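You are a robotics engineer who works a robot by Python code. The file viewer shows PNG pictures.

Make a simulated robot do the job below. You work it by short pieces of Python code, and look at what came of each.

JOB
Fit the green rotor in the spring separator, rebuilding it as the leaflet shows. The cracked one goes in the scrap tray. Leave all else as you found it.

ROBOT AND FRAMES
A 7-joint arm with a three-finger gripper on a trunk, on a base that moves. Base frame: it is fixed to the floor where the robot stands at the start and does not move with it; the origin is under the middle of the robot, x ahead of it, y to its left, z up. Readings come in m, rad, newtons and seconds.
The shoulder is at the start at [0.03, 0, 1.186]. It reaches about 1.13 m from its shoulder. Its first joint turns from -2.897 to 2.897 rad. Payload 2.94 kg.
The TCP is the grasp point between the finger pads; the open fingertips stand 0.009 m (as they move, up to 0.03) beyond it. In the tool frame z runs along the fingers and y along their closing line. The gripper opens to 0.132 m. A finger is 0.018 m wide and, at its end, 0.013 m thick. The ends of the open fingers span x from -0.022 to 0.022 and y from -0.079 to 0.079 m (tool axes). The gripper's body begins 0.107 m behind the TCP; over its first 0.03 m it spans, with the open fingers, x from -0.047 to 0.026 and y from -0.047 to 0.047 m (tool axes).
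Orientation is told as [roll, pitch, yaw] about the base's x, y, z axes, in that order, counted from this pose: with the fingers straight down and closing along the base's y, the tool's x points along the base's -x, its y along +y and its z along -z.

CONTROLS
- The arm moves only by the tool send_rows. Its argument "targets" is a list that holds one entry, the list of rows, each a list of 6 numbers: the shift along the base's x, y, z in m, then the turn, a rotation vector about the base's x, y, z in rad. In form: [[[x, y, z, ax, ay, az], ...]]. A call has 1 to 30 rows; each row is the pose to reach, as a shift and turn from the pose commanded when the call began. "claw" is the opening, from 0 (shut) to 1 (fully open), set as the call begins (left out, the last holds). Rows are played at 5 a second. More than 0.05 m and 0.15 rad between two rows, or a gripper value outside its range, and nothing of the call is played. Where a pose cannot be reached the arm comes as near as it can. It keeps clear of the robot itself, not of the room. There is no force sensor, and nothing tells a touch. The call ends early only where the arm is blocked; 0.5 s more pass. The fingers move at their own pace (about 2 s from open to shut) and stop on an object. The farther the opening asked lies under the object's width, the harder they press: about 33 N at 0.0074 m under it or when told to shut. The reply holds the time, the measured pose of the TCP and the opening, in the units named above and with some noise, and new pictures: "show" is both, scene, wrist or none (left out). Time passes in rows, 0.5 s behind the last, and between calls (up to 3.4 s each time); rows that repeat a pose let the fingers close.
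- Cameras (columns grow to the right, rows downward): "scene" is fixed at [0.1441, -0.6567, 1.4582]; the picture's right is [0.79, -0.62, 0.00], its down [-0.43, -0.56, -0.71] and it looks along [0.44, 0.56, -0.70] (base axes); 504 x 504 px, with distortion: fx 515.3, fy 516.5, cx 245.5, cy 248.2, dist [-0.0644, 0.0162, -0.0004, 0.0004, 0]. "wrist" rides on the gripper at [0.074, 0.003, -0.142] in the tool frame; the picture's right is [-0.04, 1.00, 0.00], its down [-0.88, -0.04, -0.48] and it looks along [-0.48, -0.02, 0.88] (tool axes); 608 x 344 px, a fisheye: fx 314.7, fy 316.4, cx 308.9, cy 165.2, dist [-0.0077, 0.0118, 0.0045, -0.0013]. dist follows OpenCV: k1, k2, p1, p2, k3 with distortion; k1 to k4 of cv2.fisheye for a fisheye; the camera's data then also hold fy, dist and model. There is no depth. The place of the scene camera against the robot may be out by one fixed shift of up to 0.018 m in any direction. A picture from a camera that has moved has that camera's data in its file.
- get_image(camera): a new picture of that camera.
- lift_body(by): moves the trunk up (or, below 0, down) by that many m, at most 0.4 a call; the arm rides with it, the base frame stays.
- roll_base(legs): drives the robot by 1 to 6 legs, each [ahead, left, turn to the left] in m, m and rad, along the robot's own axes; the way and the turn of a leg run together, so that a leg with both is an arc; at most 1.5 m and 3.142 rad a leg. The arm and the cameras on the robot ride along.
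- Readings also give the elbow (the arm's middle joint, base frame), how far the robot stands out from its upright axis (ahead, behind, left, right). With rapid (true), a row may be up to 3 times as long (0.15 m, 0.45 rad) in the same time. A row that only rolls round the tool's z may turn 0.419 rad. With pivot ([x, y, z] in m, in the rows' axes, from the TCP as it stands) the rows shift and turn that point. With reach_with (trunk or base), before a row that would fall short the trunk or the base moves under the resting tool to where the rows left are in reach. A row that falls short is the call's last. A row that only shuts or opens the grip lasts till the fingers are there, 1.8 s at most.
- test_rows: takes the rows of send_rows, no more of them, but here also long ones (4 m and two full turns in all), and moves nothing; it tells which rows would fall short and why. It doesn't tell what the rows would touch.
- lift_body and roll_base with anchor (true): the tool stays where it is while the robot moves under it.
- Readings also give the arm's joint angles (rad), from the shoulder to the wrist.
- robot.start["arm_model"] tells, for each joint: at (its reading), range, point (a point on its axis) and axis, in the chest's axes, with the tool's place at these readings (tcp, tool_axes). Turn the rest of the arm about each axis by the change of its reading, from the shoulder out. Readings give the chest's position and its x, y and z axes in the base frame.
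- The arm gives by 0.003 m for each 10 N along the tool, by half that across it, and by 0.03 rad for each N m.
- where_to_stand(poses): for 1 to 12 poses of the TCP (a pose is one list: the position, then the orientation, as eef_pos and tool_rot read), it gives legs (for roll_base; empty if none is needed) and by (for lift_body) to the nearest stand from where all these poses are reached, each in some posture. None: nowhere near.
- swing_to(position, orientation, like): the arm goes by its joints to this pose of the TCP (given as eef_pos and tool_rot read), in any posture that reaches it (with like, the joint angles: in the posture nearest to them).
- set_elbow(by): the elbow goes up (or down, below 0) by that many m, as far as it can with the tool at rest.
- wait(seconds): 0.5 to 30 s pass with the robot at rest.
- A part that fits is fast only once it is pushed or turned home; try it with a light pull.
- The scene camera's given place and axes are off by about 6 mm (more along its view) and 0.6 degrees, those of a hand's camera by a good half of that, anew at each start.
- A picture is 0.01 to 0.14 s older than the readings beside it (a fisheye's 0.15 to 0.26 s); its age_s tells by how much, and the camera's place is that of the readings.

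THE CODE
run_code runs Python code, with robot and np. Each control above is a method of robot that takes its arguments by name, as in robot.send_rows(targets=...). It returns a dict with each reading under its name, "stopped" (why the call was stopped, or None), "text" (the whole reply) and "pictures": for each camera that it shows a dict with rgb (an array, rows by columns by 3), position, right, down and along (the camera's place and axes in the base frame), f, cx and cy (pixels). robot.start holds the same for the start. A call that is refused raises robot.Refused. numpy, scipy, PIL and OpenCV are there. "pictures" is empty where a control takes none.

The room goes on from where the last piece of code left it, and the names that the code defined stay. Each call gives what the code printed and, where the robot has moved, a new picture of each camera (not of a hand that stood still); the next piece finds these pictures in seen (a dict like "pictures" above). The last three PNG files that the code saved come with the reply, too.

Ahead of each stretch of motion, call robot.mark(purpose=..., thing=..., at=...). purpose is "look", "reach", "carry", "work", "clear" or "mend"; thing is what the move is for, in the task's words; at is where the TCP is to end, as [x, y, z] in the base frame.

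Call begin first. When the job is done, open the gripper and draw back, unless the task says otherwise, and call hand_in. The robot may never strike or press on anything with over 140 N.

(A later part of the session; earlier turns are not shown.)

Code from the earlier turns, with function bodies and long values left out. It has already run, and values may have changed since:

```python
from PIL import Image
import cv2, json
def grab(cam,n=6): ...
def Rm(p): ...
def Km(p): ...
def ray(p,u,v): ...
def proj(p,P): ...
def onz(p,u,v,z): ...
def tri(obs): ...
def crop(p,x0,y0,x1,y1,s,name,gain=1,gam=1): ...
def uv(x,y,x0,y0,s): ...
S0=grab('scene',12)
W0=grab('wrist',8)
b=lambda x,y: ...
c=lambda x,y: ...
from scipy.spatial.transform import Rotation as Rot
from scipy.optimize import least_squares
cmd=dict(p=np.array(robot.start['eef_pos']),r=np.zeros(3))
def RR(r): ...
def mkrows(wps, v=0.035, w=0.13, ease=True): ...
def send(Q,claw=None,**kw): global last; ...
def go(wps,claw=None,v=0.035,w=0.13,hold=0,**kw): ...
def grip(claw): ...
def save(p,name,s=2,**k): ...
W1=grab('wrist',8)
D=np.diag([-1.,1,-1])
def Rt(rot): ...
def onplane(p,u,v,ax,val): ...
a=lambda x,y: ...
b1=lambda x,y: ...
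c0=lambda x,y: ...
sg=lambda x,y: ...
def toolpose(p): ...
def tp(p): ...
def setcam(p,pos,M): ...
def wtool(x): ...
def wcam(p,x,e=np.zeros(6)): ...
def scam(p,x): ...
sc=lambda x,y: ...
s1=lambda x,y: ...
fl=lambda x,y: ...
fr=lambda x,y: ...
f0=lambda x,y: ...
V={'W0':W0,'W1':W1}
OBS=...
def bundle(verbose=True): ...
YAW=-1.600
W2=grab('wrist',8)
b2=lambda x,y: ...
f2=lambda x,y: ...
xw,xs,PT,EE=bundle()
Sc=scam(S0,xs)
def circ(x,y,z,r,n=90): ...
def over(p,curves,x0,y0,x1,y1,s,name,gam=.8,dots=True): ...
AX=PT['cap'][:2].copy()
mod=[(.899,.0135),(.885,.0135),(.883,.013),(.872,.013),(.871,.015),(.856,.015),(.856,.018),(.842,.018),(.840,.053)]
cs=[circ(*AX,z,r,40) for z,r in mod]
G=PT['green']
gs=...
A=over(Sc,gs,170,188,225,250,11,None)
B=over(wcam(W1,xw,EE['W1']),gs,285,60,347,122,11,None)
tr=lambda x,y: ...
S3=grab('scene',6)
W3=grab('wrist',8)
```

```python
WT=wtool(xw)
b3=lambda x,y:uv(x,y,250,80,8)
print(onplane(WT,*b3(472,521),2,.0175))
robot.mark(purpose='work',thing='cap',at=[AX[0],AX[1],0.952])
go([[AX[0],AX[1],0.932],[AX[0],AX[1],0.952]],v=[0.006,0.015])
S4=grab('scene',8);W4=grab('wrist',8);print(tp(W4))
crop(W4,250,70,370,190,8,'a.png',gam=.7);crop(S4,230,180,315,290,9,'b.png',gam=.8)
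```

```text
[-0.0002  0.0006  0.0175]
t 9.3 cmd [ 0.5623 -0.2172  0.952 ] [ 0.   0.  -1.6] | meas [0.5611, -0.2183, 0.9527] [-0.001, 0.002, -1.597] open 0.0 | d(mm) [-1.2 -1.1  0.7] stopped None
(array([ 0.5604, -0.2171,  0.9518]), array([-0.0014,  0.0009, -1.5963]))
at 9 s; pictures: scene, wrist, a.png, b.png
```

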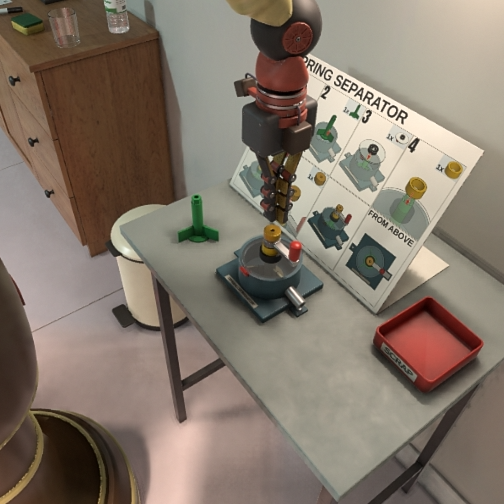

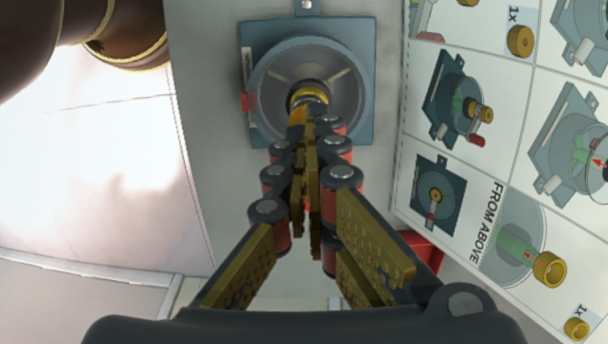

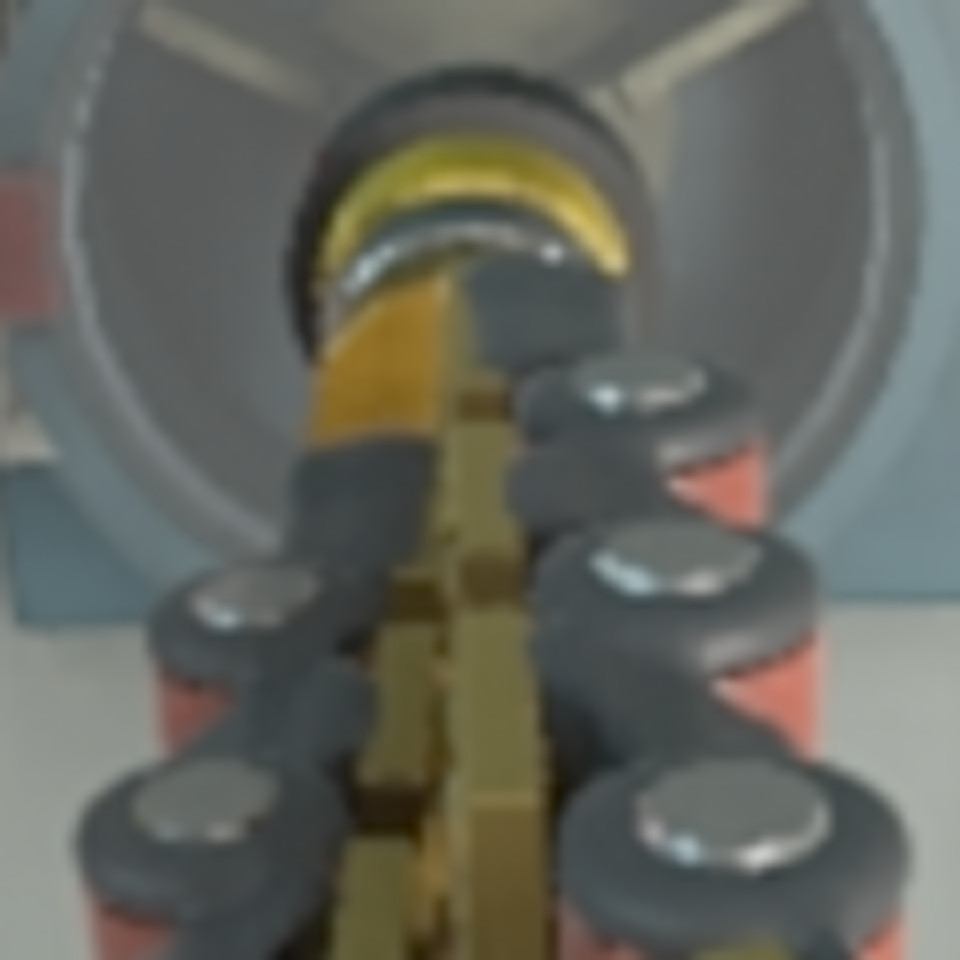

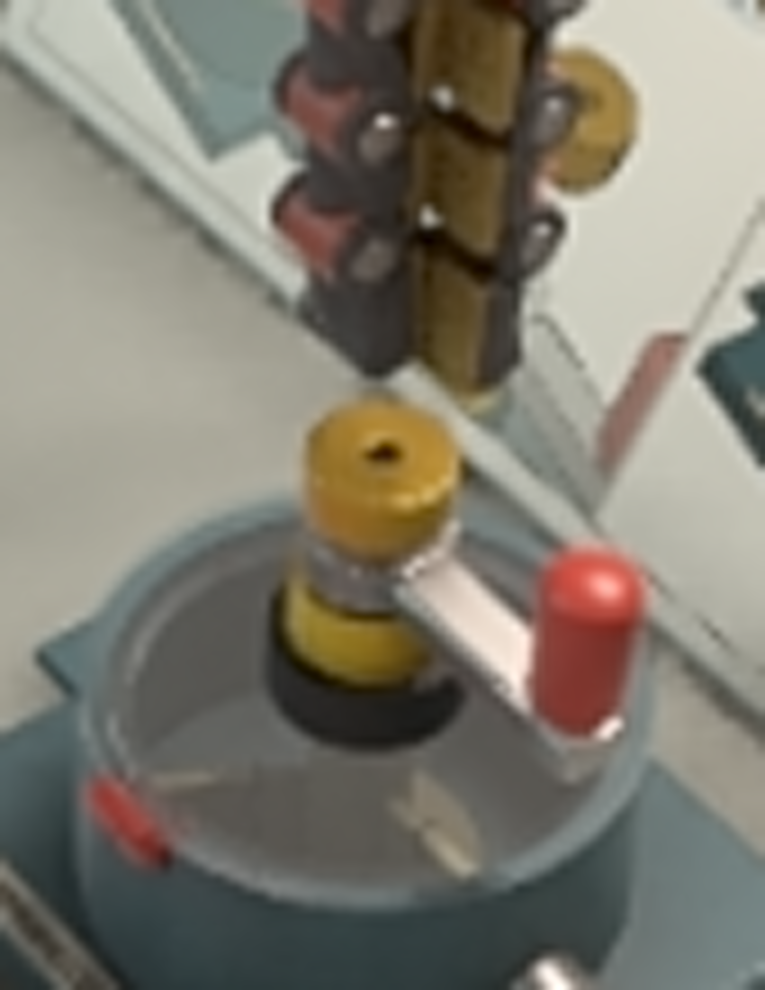

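```python
# leaflet plane
L0=PT['leafL'];L1=PT['leafR'];ex=(L1-L0);ex[2]=0;Wd=np.linalg.norm(ex);ex/=Wd
nrm=np.cross([0,0,1.],ex)
def top(u,v,Lb):
    d=ray(Sc,u,v);t=((Lb-Sc['position'])@ex)/(d@ex);return Sc['position']+d*t
T0=top(*uv(297,43,220,35,4),L0);T1=top(*uv(1055,465,220,35,4),L1);print(T0,T1,Wd)
ey=(T0-L0+T1-L1)/2;Hh=np.linalg.norm(ey);ey/=Hh;print(ey,Hh)
O=(L0+L1)/2-ex*Wd/2
def rect(p,a0,a1,h0,h1,res=0.00025):
    aa,hh=np.meshgrid(np.arange(a0,a1,res),np.arange(h1,h0,-res))
    P=O+aa.reshape(-1,1)*ex+hh.reshape(-1,1)*ey;q=proj(p,P).astype('float32')
    return np.clip(cv2.remap(np.asarray(p['rgb'],'float32'),q[:,0].reshape(aa.shape),q[:,1].reshape(aa.shape),cv2.INTER_CUBIC),0,255).astype('uint8')
Image.fromarray(rect(Sc,0,Wd,0,Hh,.0003)).save('a.png')
Image.fromarray(np.hstack([rect(wcam(W1,xw),0,.12,0,.27),rect(wcam(W0,xw),0.09,.23,0,.15,.00025*.15/.27)[:1080]])).save('b.png')
Image.fromarray(rect(wcam(W4,xw),.1,Wd,0,.28,.00025)).save('c.png')
```

```text
[0.8177 0.0306 1.0433] [ 0.808  -0.3862  1.0371] 0.41688800527770253
[ 0.5117 -0.0151  0.8591] 0.29837254748433134
at 9 s; pictures: a.png, b.png, c.png
```

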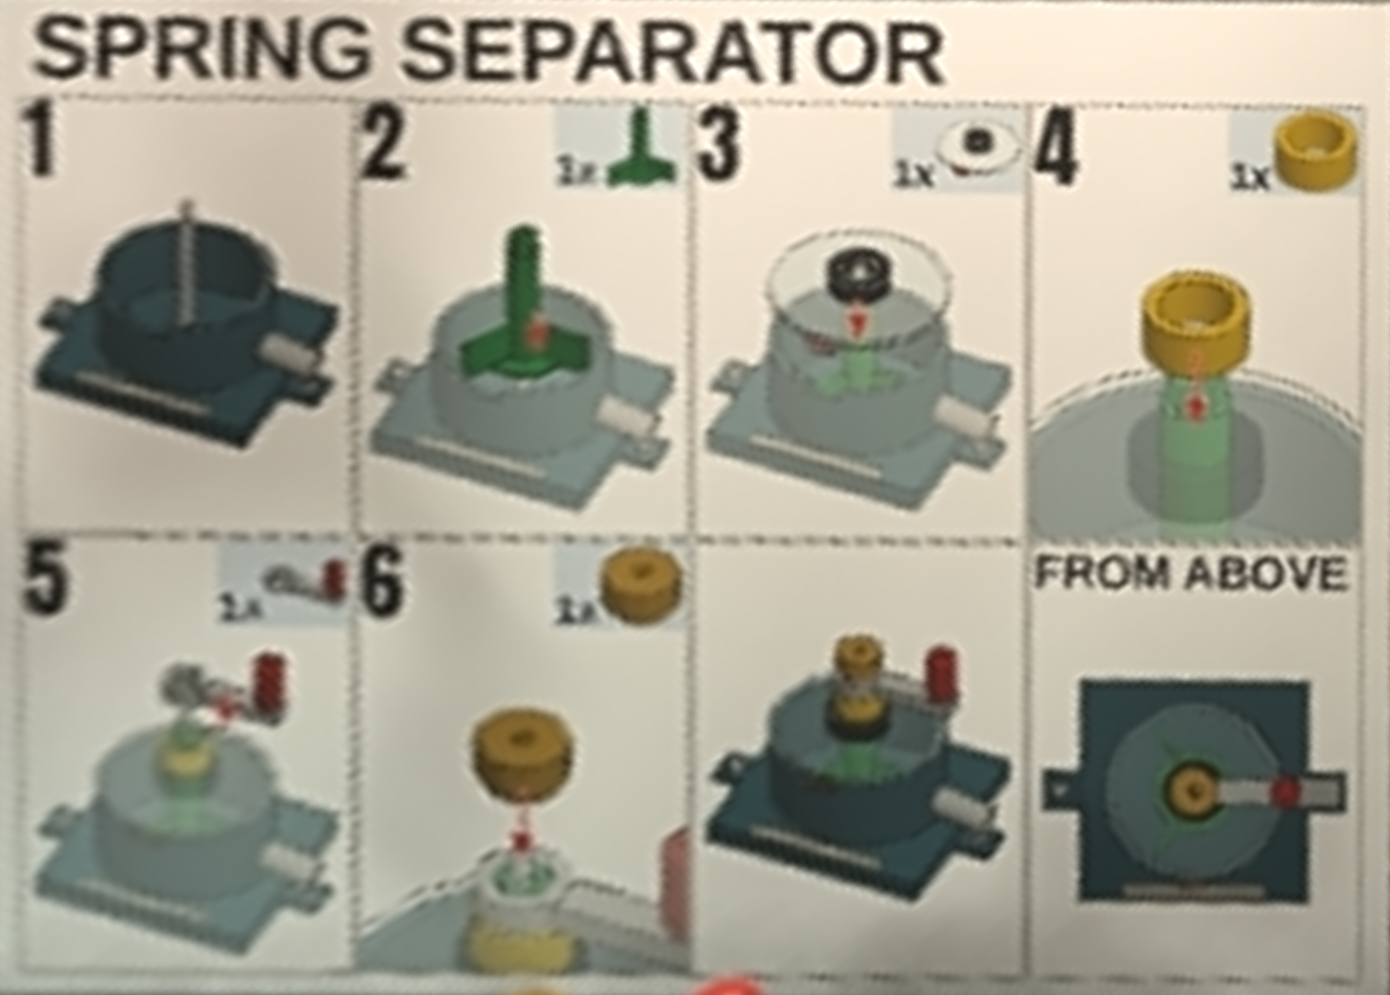

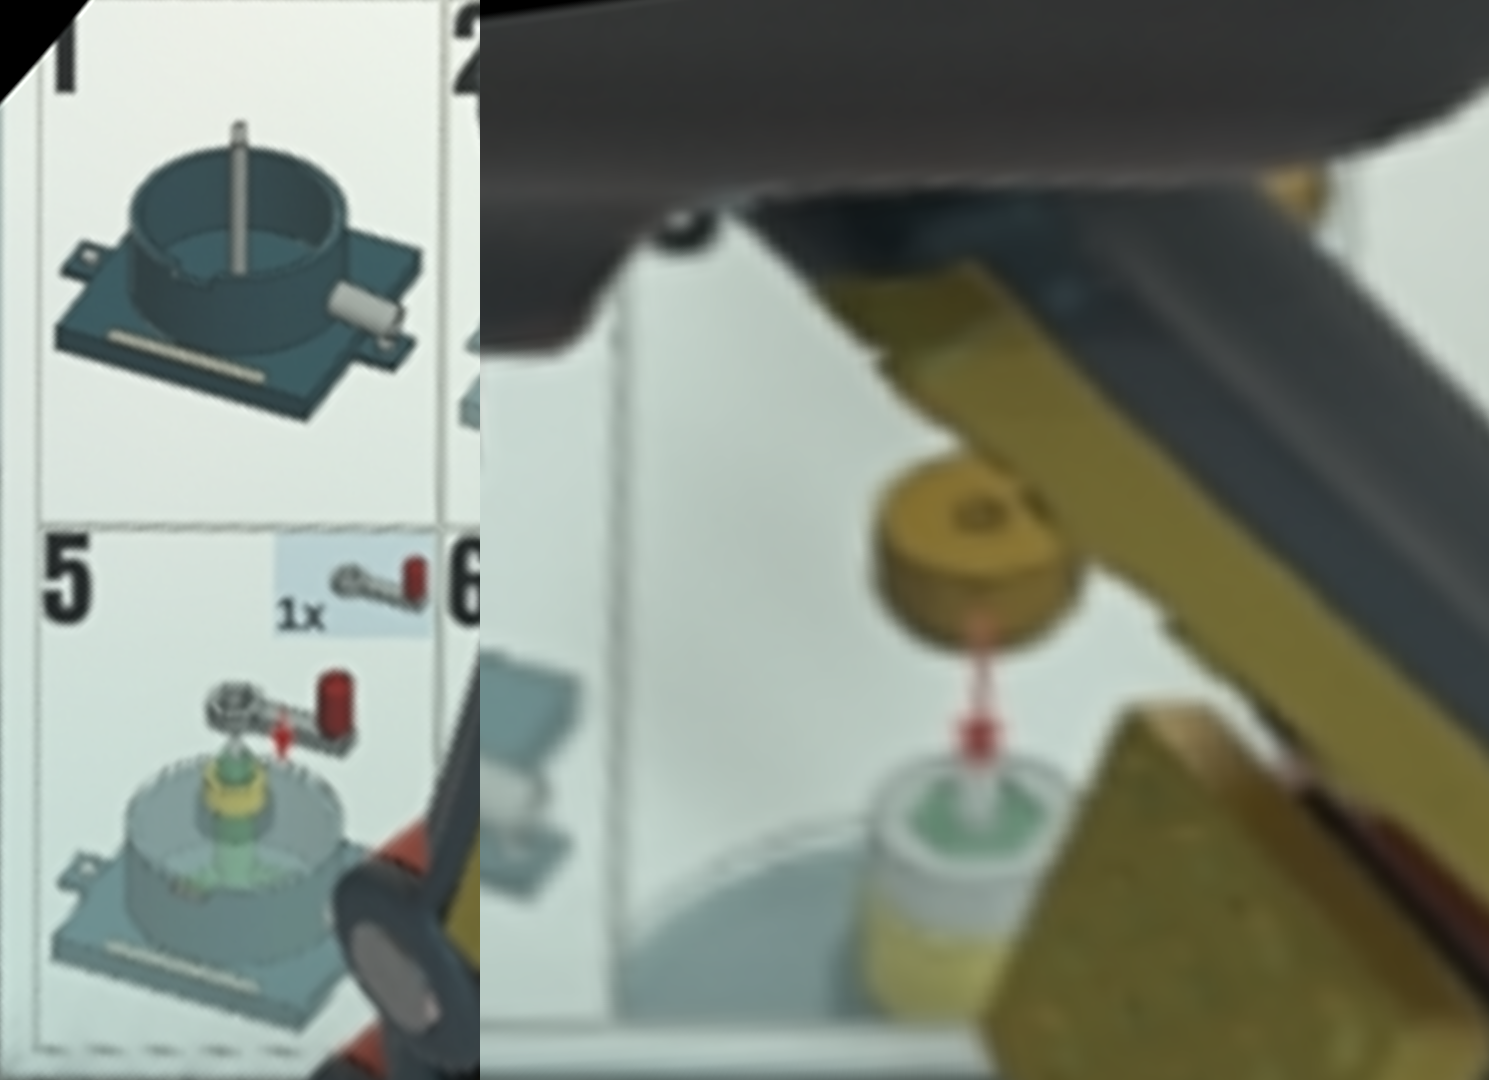

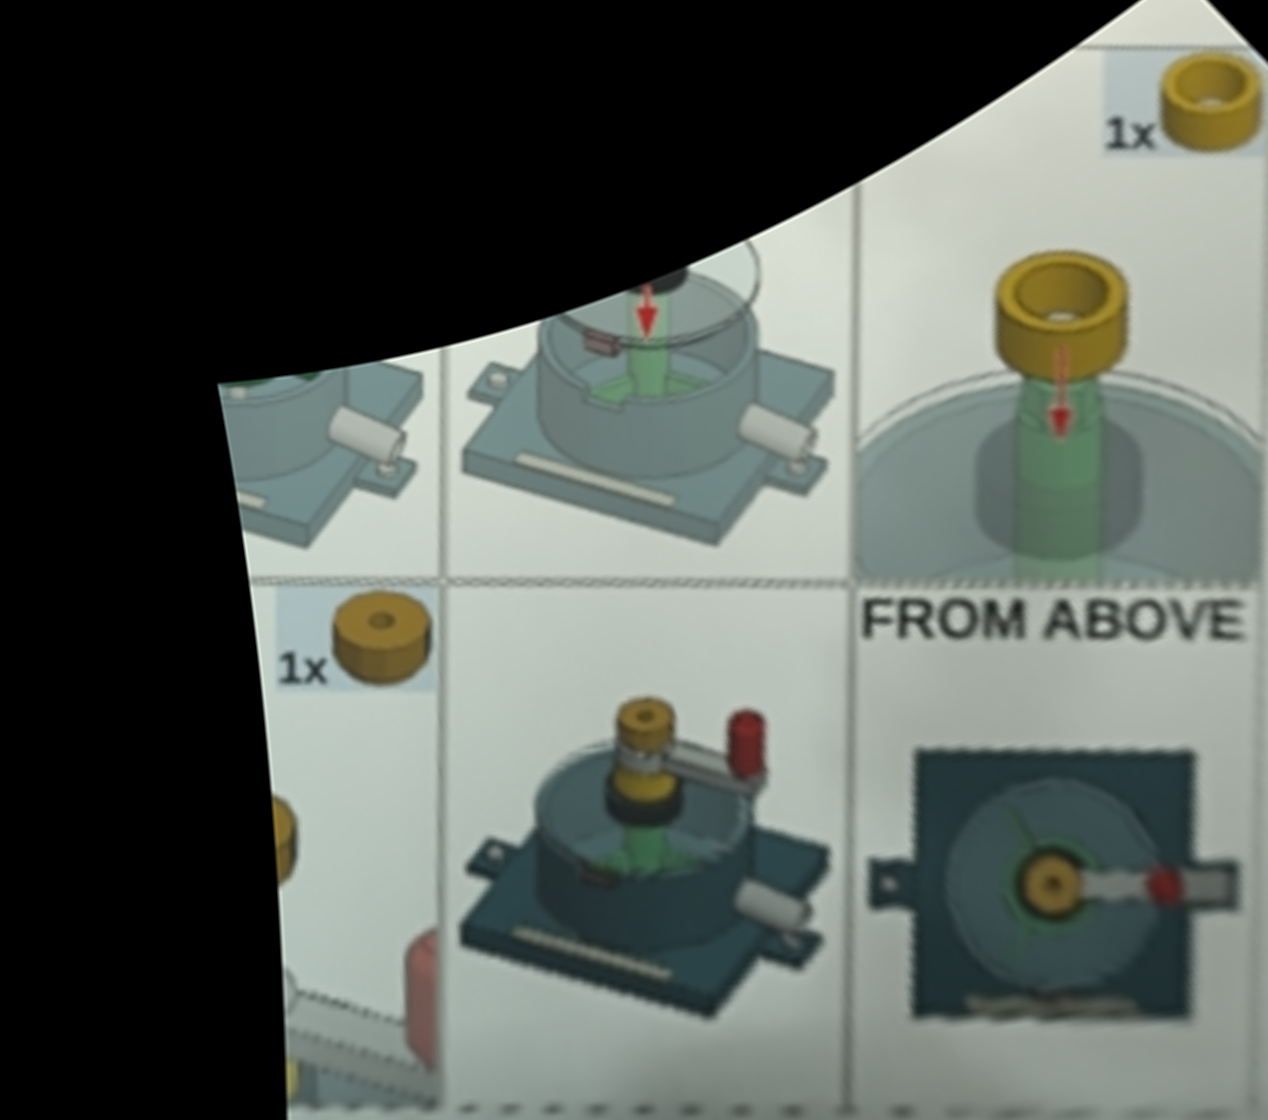

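```python
from scipy.ndimage import map_coordinates, gaussian_filter
def feat(p,s=1.0):
    g=np.log(np.asarray(p['rgb'],float).mean(2)+8);return gaussian_filter(g,0.8*s)-gaussian_filter(g,2.5*s)
def samp(F,q): return map_coordinates(F,[q[:,1],q[:,0]],order=1,mode='nearest')
def fingermask(p_open):
    m=np.zeros((344,608),'uint8');h=p_open/2
    for sgn,xm in((-1,.012),(1,.025)):
        for (z0,z1,y0,y1) in((.033,-.05,h-.002,h+.022),(-.04,-.11,h-.002,.062)):
            B=np.array([[x,sgn*y,z] for x in(-xm,xm) for y in(y0,y1) for z in(z0,z1)])
            cv2.fillConvexPoly(m,cv2.convexHull(np.round(proj(WT,B)).astype(np.int32)),1)
    m[282:]=1;return m
C2=wcam(W2,xw,EE['W2']);F2=feat(W2);m2=fingermask(.0474)
ca,sa=np.cos(YAW+np.pi/2),np.sin(YAW+np.pi/2)
def loc(u,v,z): return np.c_[AX[0]+ca*u-sa*v,AX[1]+sa*u+ca*v,z+0*u]
regs=[]
aa,hh=np.meshgrid(np.arange(.2,.41,.0015),np.arange(.0,.25,.0015));regs.append(O+aa.reshape(-1,1)*ex+hh.reshape(-1,1)*ey)
u_,v_=[k.ravel() for k in np.meshgrid(np.arange(-.07,.07,.0006),np.arange(-.07,.1,.0006))];r_=np.hypot(u_,v_)
k=((v_>.059)&(v_<.068))|((abs(u_)>.060)&(abs(u_)<.069)&(v_>.03)&(v_<.068));regs.append(loc(u_[k],v_[k],.791))
k=(abs(u_)<.006)&(v_>.073)&(v_<.084);regs.append(loc(u_[k],v_[k],.785))
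k=(r_>.0505)&(r_<.056)&((abs(v_)>.012)|(u_>0));regs.append(loc(u_[k],v_[k],.840))
REF=[]
for P in regs:
    q=proj(C2,P);k=(q[:,0]>3)&(q[:,0]<604)&(q[:,1]>2)&(q[:,1]<340);P=P[k];q=q[k]
    k=m2[np.round(q[:,1]).astype(int),np.round(q[:,0]).astype(int)]==0;P=P[k];q=q[k];f=samp(F2,q)
    REF.append((P,f))
print([len(r[0]) for r in REF])
def vo(p,opening,regions=(0,1,2,3),quiet=False,extra=None):
    m=fingermask(opening)
    if extra is not None: m=m|extra
    e=np.zeros(6);Cn=wcam(p,xw)
    sets=[]
    for i in regions:
        P,f=REF[i];q=proj(Cn,P);k=(q[:,0]>5)&(q[:,0]<602)&(q[:,1]>4)&(q[:,1]<338);P,f,q=P[k],f[k],q[k]
        k=m[np.round(q[:,1]).astype(int),np.round(q[:,0]).astype(int)]==0
        if k.sum()>30: sets.append((P[k],f[k],[1,2,1,3][i]))
    F=feat(p)
    def res(e):
        C=wcam(p,xw,e);o=[]
        for P,f,wt in sets:
            g=samp(F,proj(C,P));o.append(wt*(g*np.sqrt((f@f)/(g@g+1e-9))-f)/.15)
        return np.r_[np.concatenate(o),e[:3]/.003,e[3:]/.002]
    s=least_squares(res,e,x_scale=[.001]*3+[.003]*3,diff_step=None,loss='soft_l1');e=s.x
    t,R=toolpose(p);t=t+e[:3];R=Rot.from_rotvec(e[3:]).as_matrix()@R
    if not quiet: print('VO tcp',t,'rpy',Rot.from_matrix(R@D).as_euler('xyz'),'tip',t+R@[0,0,.024],'e',e*1e3,'cost',round(s.cost/len(s.fun),4))
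    return t,R,wcam(p,xw,e)
for p,o in((W2,.0474),(W3,.0265),(W4,0.)): vo(p,o);vo(p,o,(1,2,3))
```

```text
[11102, 4950, 212, 3295]
VO tcp [ 0.5634 -0.2181  0.9461] rpy [-0.0018  0.0023 -1.5978] tip [ 0.5634 -0.2181  0.9221] e [ 0.1569  0.0245 -0.0327  0.0786  0.0563  0.0295] cost 0.0
VO tcp [ 0.5634 -0.2181  0.9461] rpy [-0.0018  0.0023 -1.5978] tip [ 0.5634 -0.2181  0.9221] e [ 0.1566  0.0249 -0.0324  0.0753  0.0536  0.0316] cost 0.0
VO tcp [ 0.5617 -0.2166  0.9164] rpy [-0.0017  0.0019 -1.5963] tip [ 0.5616 -0.2165  0.8924] e [ 1.2339  1.1581  0.2496  2.0404 -2.3899 -1.012 ] cost 0.0429
VO tcp [ 0.5612 -0.2165  0.9173] rpy [ 0.0037  0.0011 -1.5944] tip [ 0.5613 -0.2164  0.8933] e [ 0.8201  1.2654  1.1748  1.1728 -7.7477  0.9399] cost 0.0759
VO tcp [ 0.5621 -0.2161  0.952 ] rpy [ 0.0012  0.0025 -1.5973] tip [ 0.5621 -0.216   0.928 ] e [ 1.6349  0.9514  0.1582  1.4732 -2.5654 -1.0111] cost 0.0194
VO tcp [ 0.5622 -0.2163  0.9514] rpy [-0.      0.0036 -1.5973] tip [ 0.5622 -0.2162  0.9274] e [ 1.7563  0.799  -0.4207  2.5932 -1.4246 -0.9243] cost 0.0422
at 9 s; pictures: none, as the robot has not moved
```

```python
GX=np.array([0.5628,-0.2180])
robot.mark(purpose='mend',thing='cap',at=[GX[0],GX[1],0.9135])
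go([[*GX,0.934],[*GX,0.9135]],claw=0.32,v=[0.0038,0.01])
grip(0.0)
W5=grab('wrist',8);vo(W5,.0265)
robot.mark(purpose='work',thing='cap',at=[GX[0],GX[1],0.9185])
go([[*GX,0.9185]],v=0.002)
W6=grab('wrist',8);S6=grab('scene',8);vo(W6,.0265)
A=over(W5,[],260,85,360,185,7,None,gam=.7);B=over(W6,[],260,85,360,185,7,None,gam=.7)
Image.fromarray(np.hstack([A,B])).save('a.png');crop(S6,230,190,315,290,9,'b.png',gam=.8)
```

```text
t 11.2 cmd [ 0.5628 -0.218   0.9135] [ 0.   0.  -1.6] | meas [0.5619, -0.2188, 0.9139] [-0.003, 0.0, -1.597] open 0.042 | d(mm) [-0.9 -0.8  0.4] stopped None
t 12.4 cmd [ 0.5628 -0.218   0.9135] [ 0.   0.  -1.6] | meas [0.5617, -0.2185, 0.9142] [-0.005, 0.002, -1.597] open 0.0263 | d(mm) [-1.1 -0.5  0.7] stopped None
VO tcp [ 0.5617 -0.2168  0.9143] rpy [-0.0034  0.0034 -1.5958] tip [ 0.5616 -0.2167  0.8903] e [ 0.0493  0.2668 -0.082   1.5506  1.1471 -0.1059] cost 0.0444
t 13.1 cmd [ 0.5628 -0.218   0.9185] [ 0.   0.  -1.6] | meas [0.5617, -0.2185, 0.9142] [-0.005, 0.002, -1.597] open 0.0263 | d(mm) [-1.1 -0.5 -4.3] stopped None
VO tcp [ 0.5617 -0.2167  0.9143] rpy [-0.004   0.0035 -1.595 ] tip [ 0.5616 -0.2167  0.8903] e [ 0.0663  0.3187 -0.0609  1.2616  1.2721  0.1275] cost 0.0454
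at 13 s; pictures: scene, wrist, a.png, b.png
```

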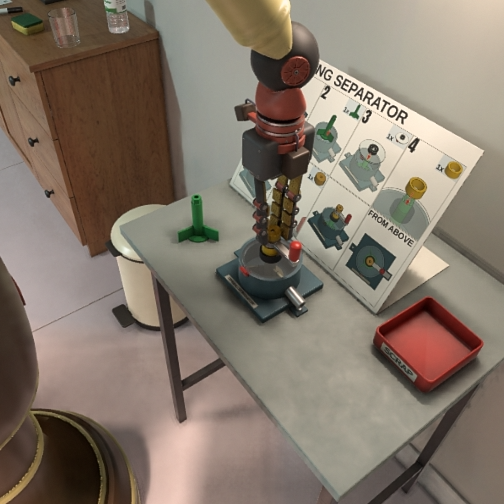

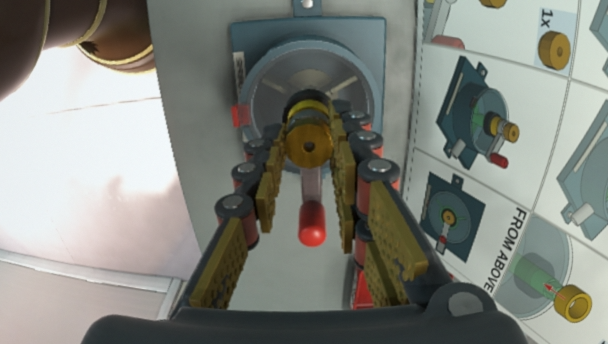

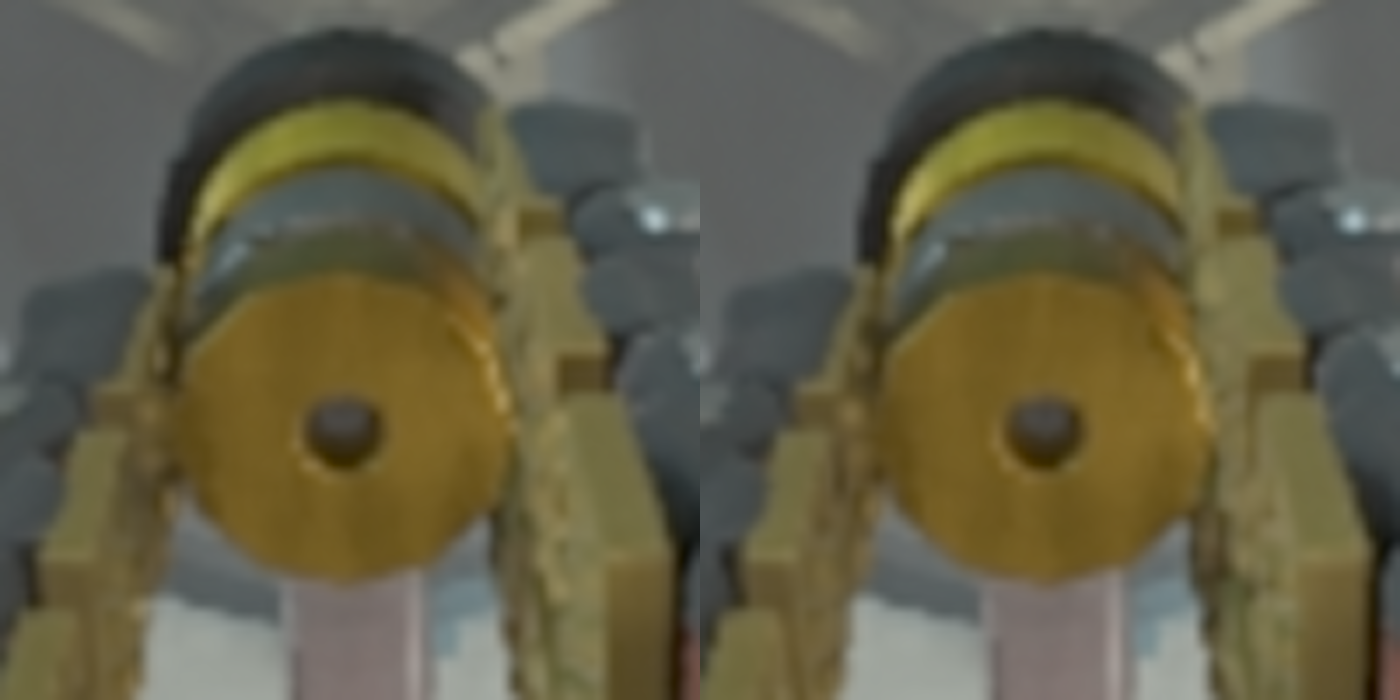

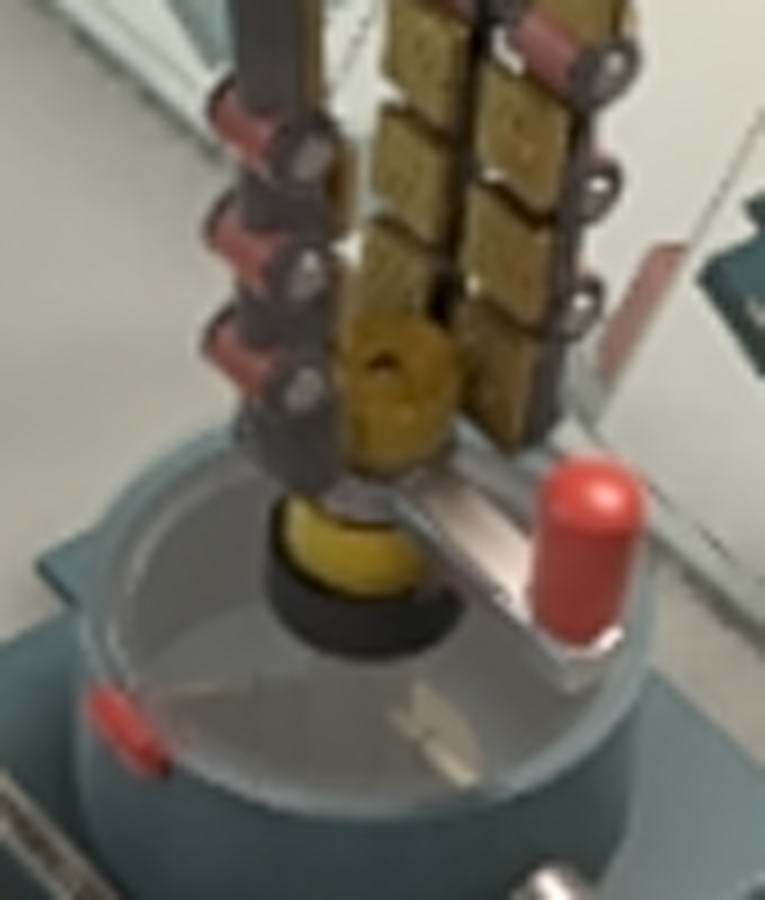

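```python
robot.mark(purpose='work',thing='cap',at=[GX[0],GX[1],0.9185])
go([[*GX,0.9185,YAW+0.785]],w=0.14)
W7=grab('wrist',8);S7=grab('scene',8);vo(W7,.0265)
A=over(W6,[],260,85,360,185,7,None,gam=.7);B=over(W7,[],260,85,360,185,7,None,gam=.7)
Image.fromarray(np.hstack([A,B])).save('a.png');crop(S7,230,190,315,290,9,'b.png',gam=.8)
```

```text
t 14.8 cmd [ 0.5628 -0.218   0.9185] [ 0.     0.    -0.815] | meas [0.5619, -0.2194, 0.9145] [-0.002, -0.002, -0.816] open 0.0263 | d(mm) [-0.9 -1.4 -4. ] stopped None
VO tcp [ 0.5672 -0.2165  0.9162] rpy [-0.0384  0.0161 -0.8632] tip [ 0.5662 -0.2168  0.8923] e [  6.8497   2.8286   0.7502  -9.1639  39.986  -47.5879] cost 0.3011
at 15 s; pictures: scene, wrist, a.png, b.png
```

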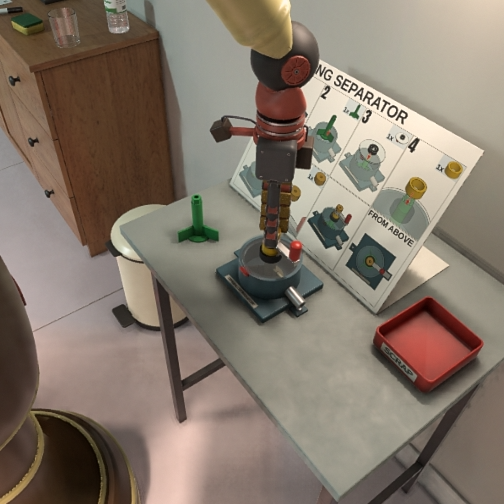

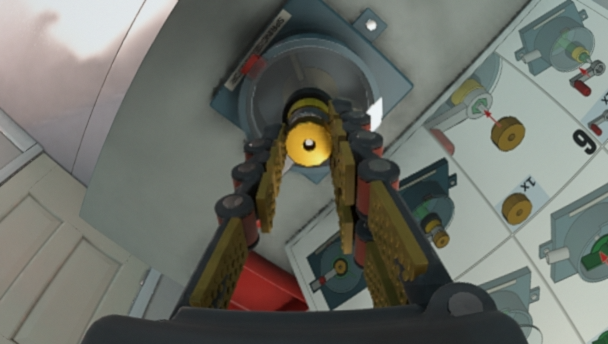

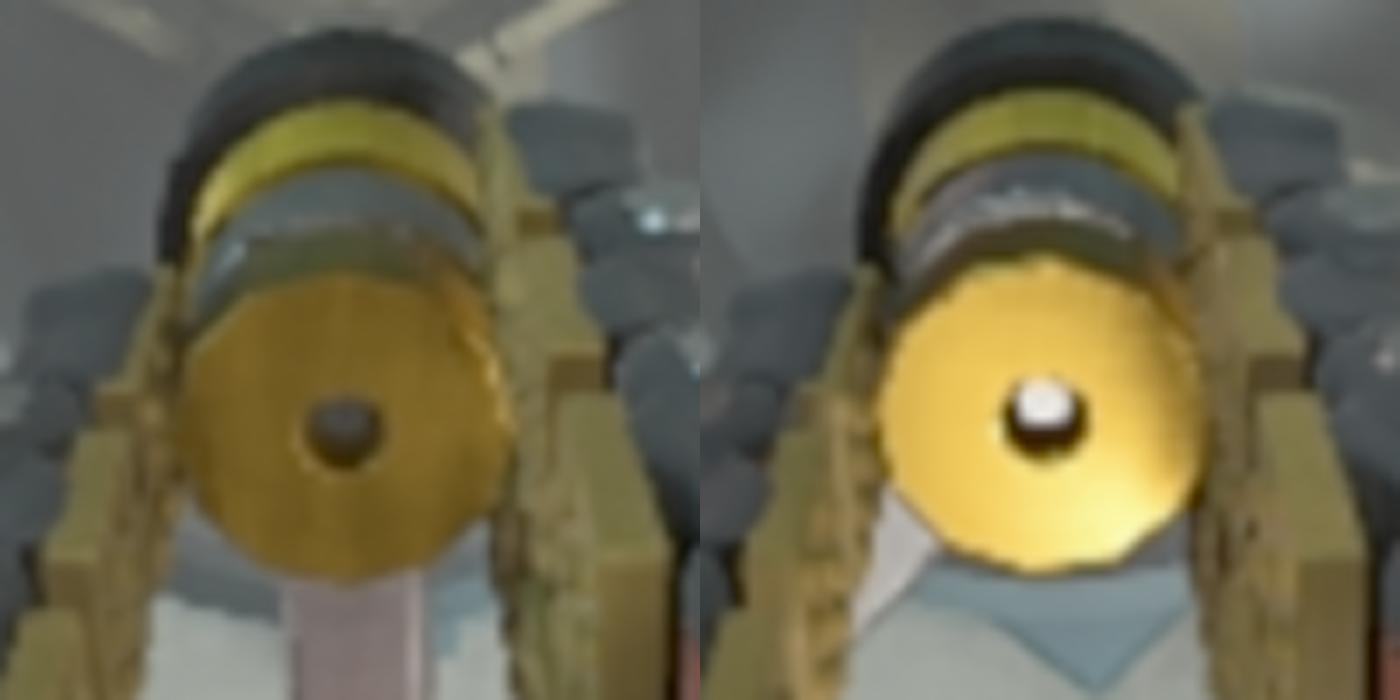

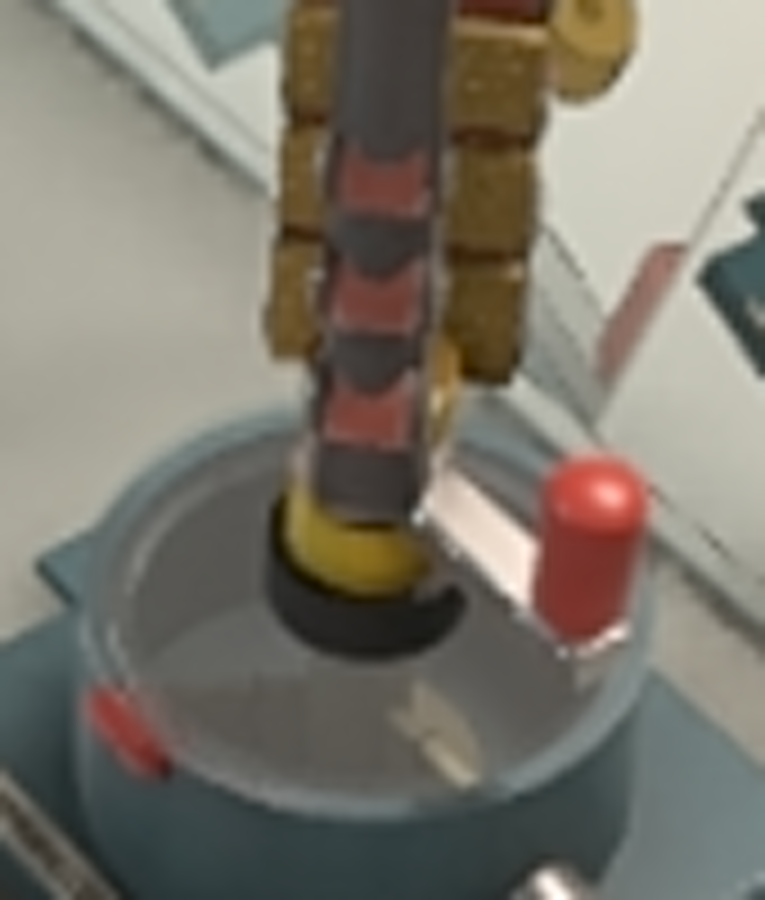

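```python
Image.fromarray(rect(wcam(W7,xw),0.09,.23,0,.15,.00013)).save('a.png')
crop(W7,280,110,340,175,16,'b.png');crop(W6,280,110,340,175,16,'c.png',gam=.6)
print(tp(W5),tp(W6),tp(W7))
vo(W7,.0265,(0,));vo(W7,.0265,(1,2,3));
```

```text
(array([ 0.5617, -0.217 ,  0.9144]), array([-0.0022,  0.0019, -1.5956])) (array([ 0.5616, -0.2171,  0.9143]), array([-0.0027,  0.0023, -1.5951])) (array([ 0.5603, -0.2194,  0.9155]), array([-0.0025, -0.0038, -0.8154]))
VO tcp [ 0.5623 -0.2227  0.9167] rpy [-0.0023 -0.0038 -0.816 ] tip [ 0.5624 -0.2228  0.8927] e [ 1.9987 -3.346   1.2165  0.1822 -0.1332 -0.6449] cost 0.0216
VO tcp [ 0.5673 -0.2165  0.9162] rpy [-0.0388  0.0165 -0.863 ] tip [ 0.5663 -0.2168  0.8922] e [  6.9275   2.8172   0.6818  -9.0756  40.596  -47.3478] cost 0.3155
at 15 s; pictures: a.png, b.png, c.png
```

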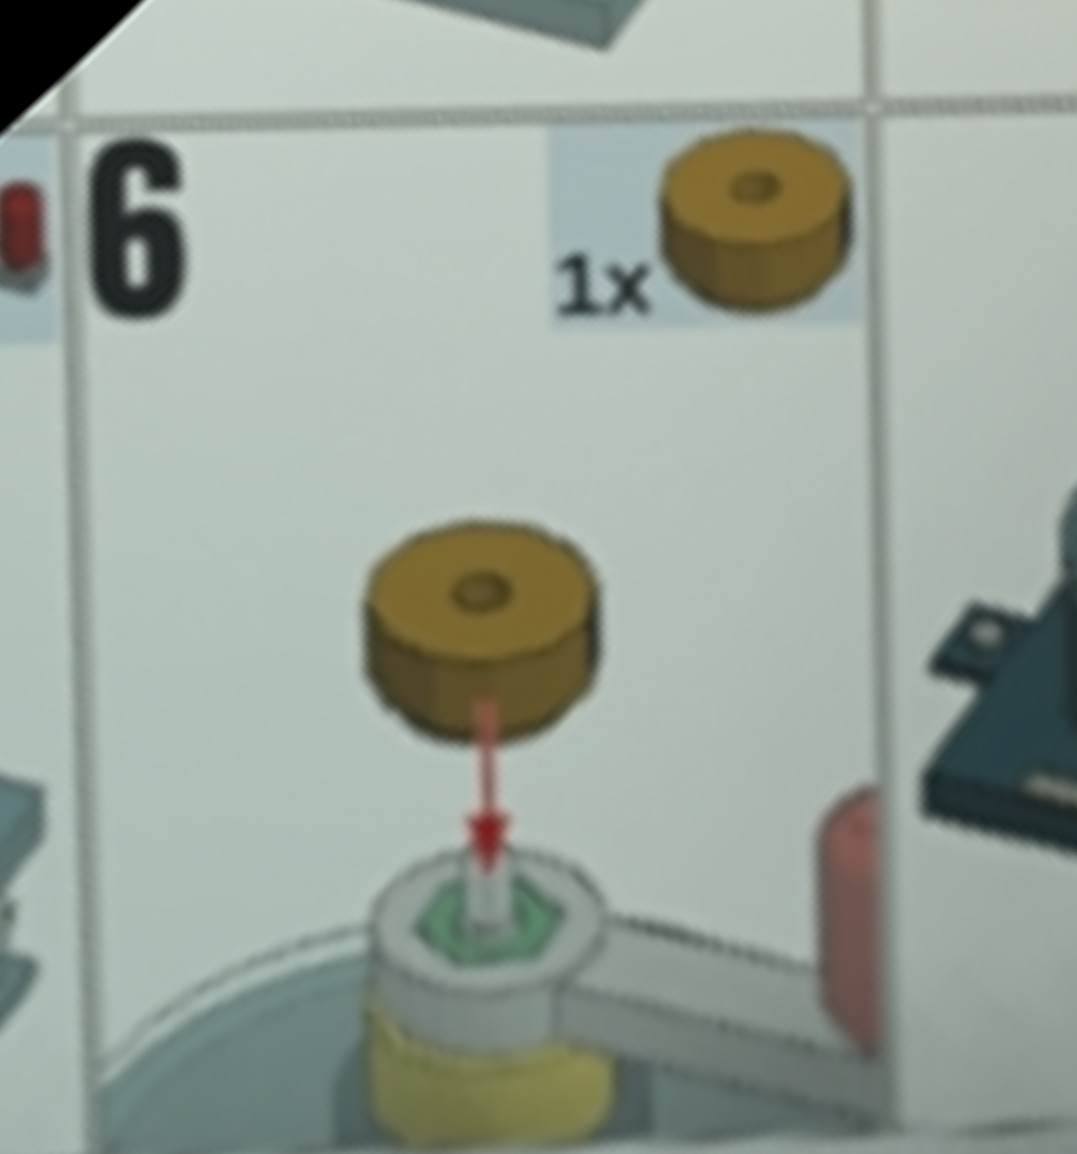

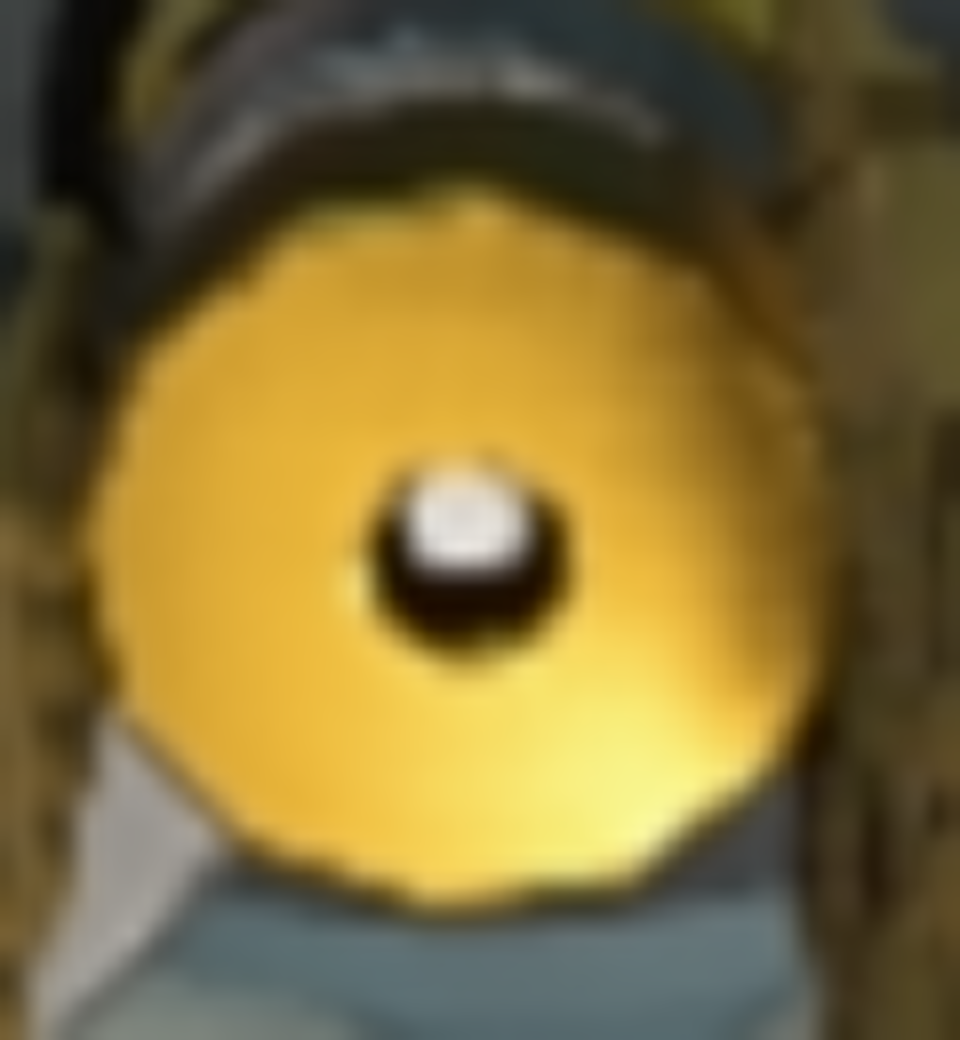

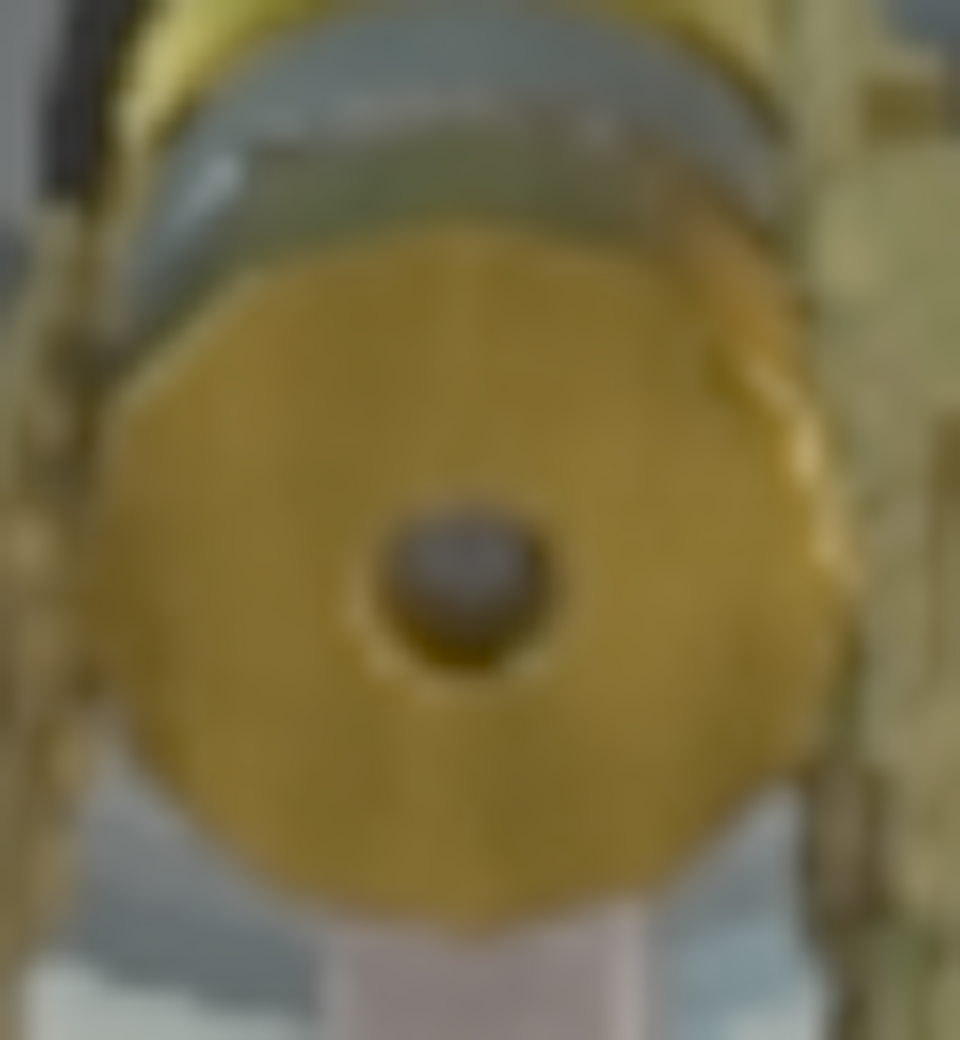

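```python
print(last['text'])
robot.mark(purpose='work',thing='cap',at=[GX[0],GX[1],0.9185])
go([[*GX,0.9185,YAW+0.785+3.1416]],w=0.3)
print(last['text'])
W8=grab('wrist',8);S8=grab('scene',8);print(tp(W8))
A=over(W7,[],260,85,360,185,7,None,gam=.7);B=over(W8,[],260,85,360,185,7,None,gam=.7)
Image.fromarray(np.hstack([A,B])).save('a.png');crop(S8,230,190,315,290,9,'b.png',gam=.8)
```

```text
clock: 14.8
eef_pos: [0.5619, -0.2194, 0.9145]
tool_rot: [-0.002, -0.002, -0.816]
opening: 0.0263
joint angles: [0.391, 0.433, 0.449, 1.639, -0.007, 0.614, 0.431]
elbow: [0.3009, -0.1131, 1.5014]
joints allow a turn about the tool's z of: [2.443, -3.316]
trunk travel left (down, up): [-0.25, 0.29]
robot x, y, heading: [0.0013, -0.002, -0.005]
stands out: [0.626, 0.27, 0.27, 0.277]
chest position: [0.0067, -0.0031, 1.185]
chest axes: [[1.0, 0.0, -0.0064], [0.0, 1.0, 0.0021], [0.0064, -0.0021, 1.0]]
t 17.5 cmd [ 0.5628 -0.218   0.9185] [0.     0.     2.3266] | meas [0.5603, -0.218, 0.9151] [-0.005, 0.0, 2.328] open 0.0263 | d(mm) [-2.5  0.  -3.4] stopped None
clock: 17.5
eef_pos: [0.5603, -0.218, 0.9151]
tool_rot: [-0.005, 0.0, 2.328]
opening: 0.0263
joint angles: [0.394, 0.421, 0.471, 1.625, 0.009, 0.618, -2.73]
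elbow: [0.3002, -0.1141, 1.4995]
joints allow a turn about the tool's z of: [5.585, -0.175]
trunk travel left (down, up): [-0.25, 0.29]
robot x, y, heading: [0.0013, -0.002, -0.005]
stands out: [0.632, 0.27, 0.27, 0.298]
chest position: [0.0081, -0.0011, 1.1856]
chest axes: [[1.0, 0.0001, -0.0068], [-0.0001, 1.0, 0.0012], [0.0068, -0.0012, 1.0]]
(array([ 0.5616, -0.2187,  0.9161]), array([-0.0036, -0.001 ,  2.331 ]))
at 17 s; pictures: scene, wrist, a.png, b.png
```

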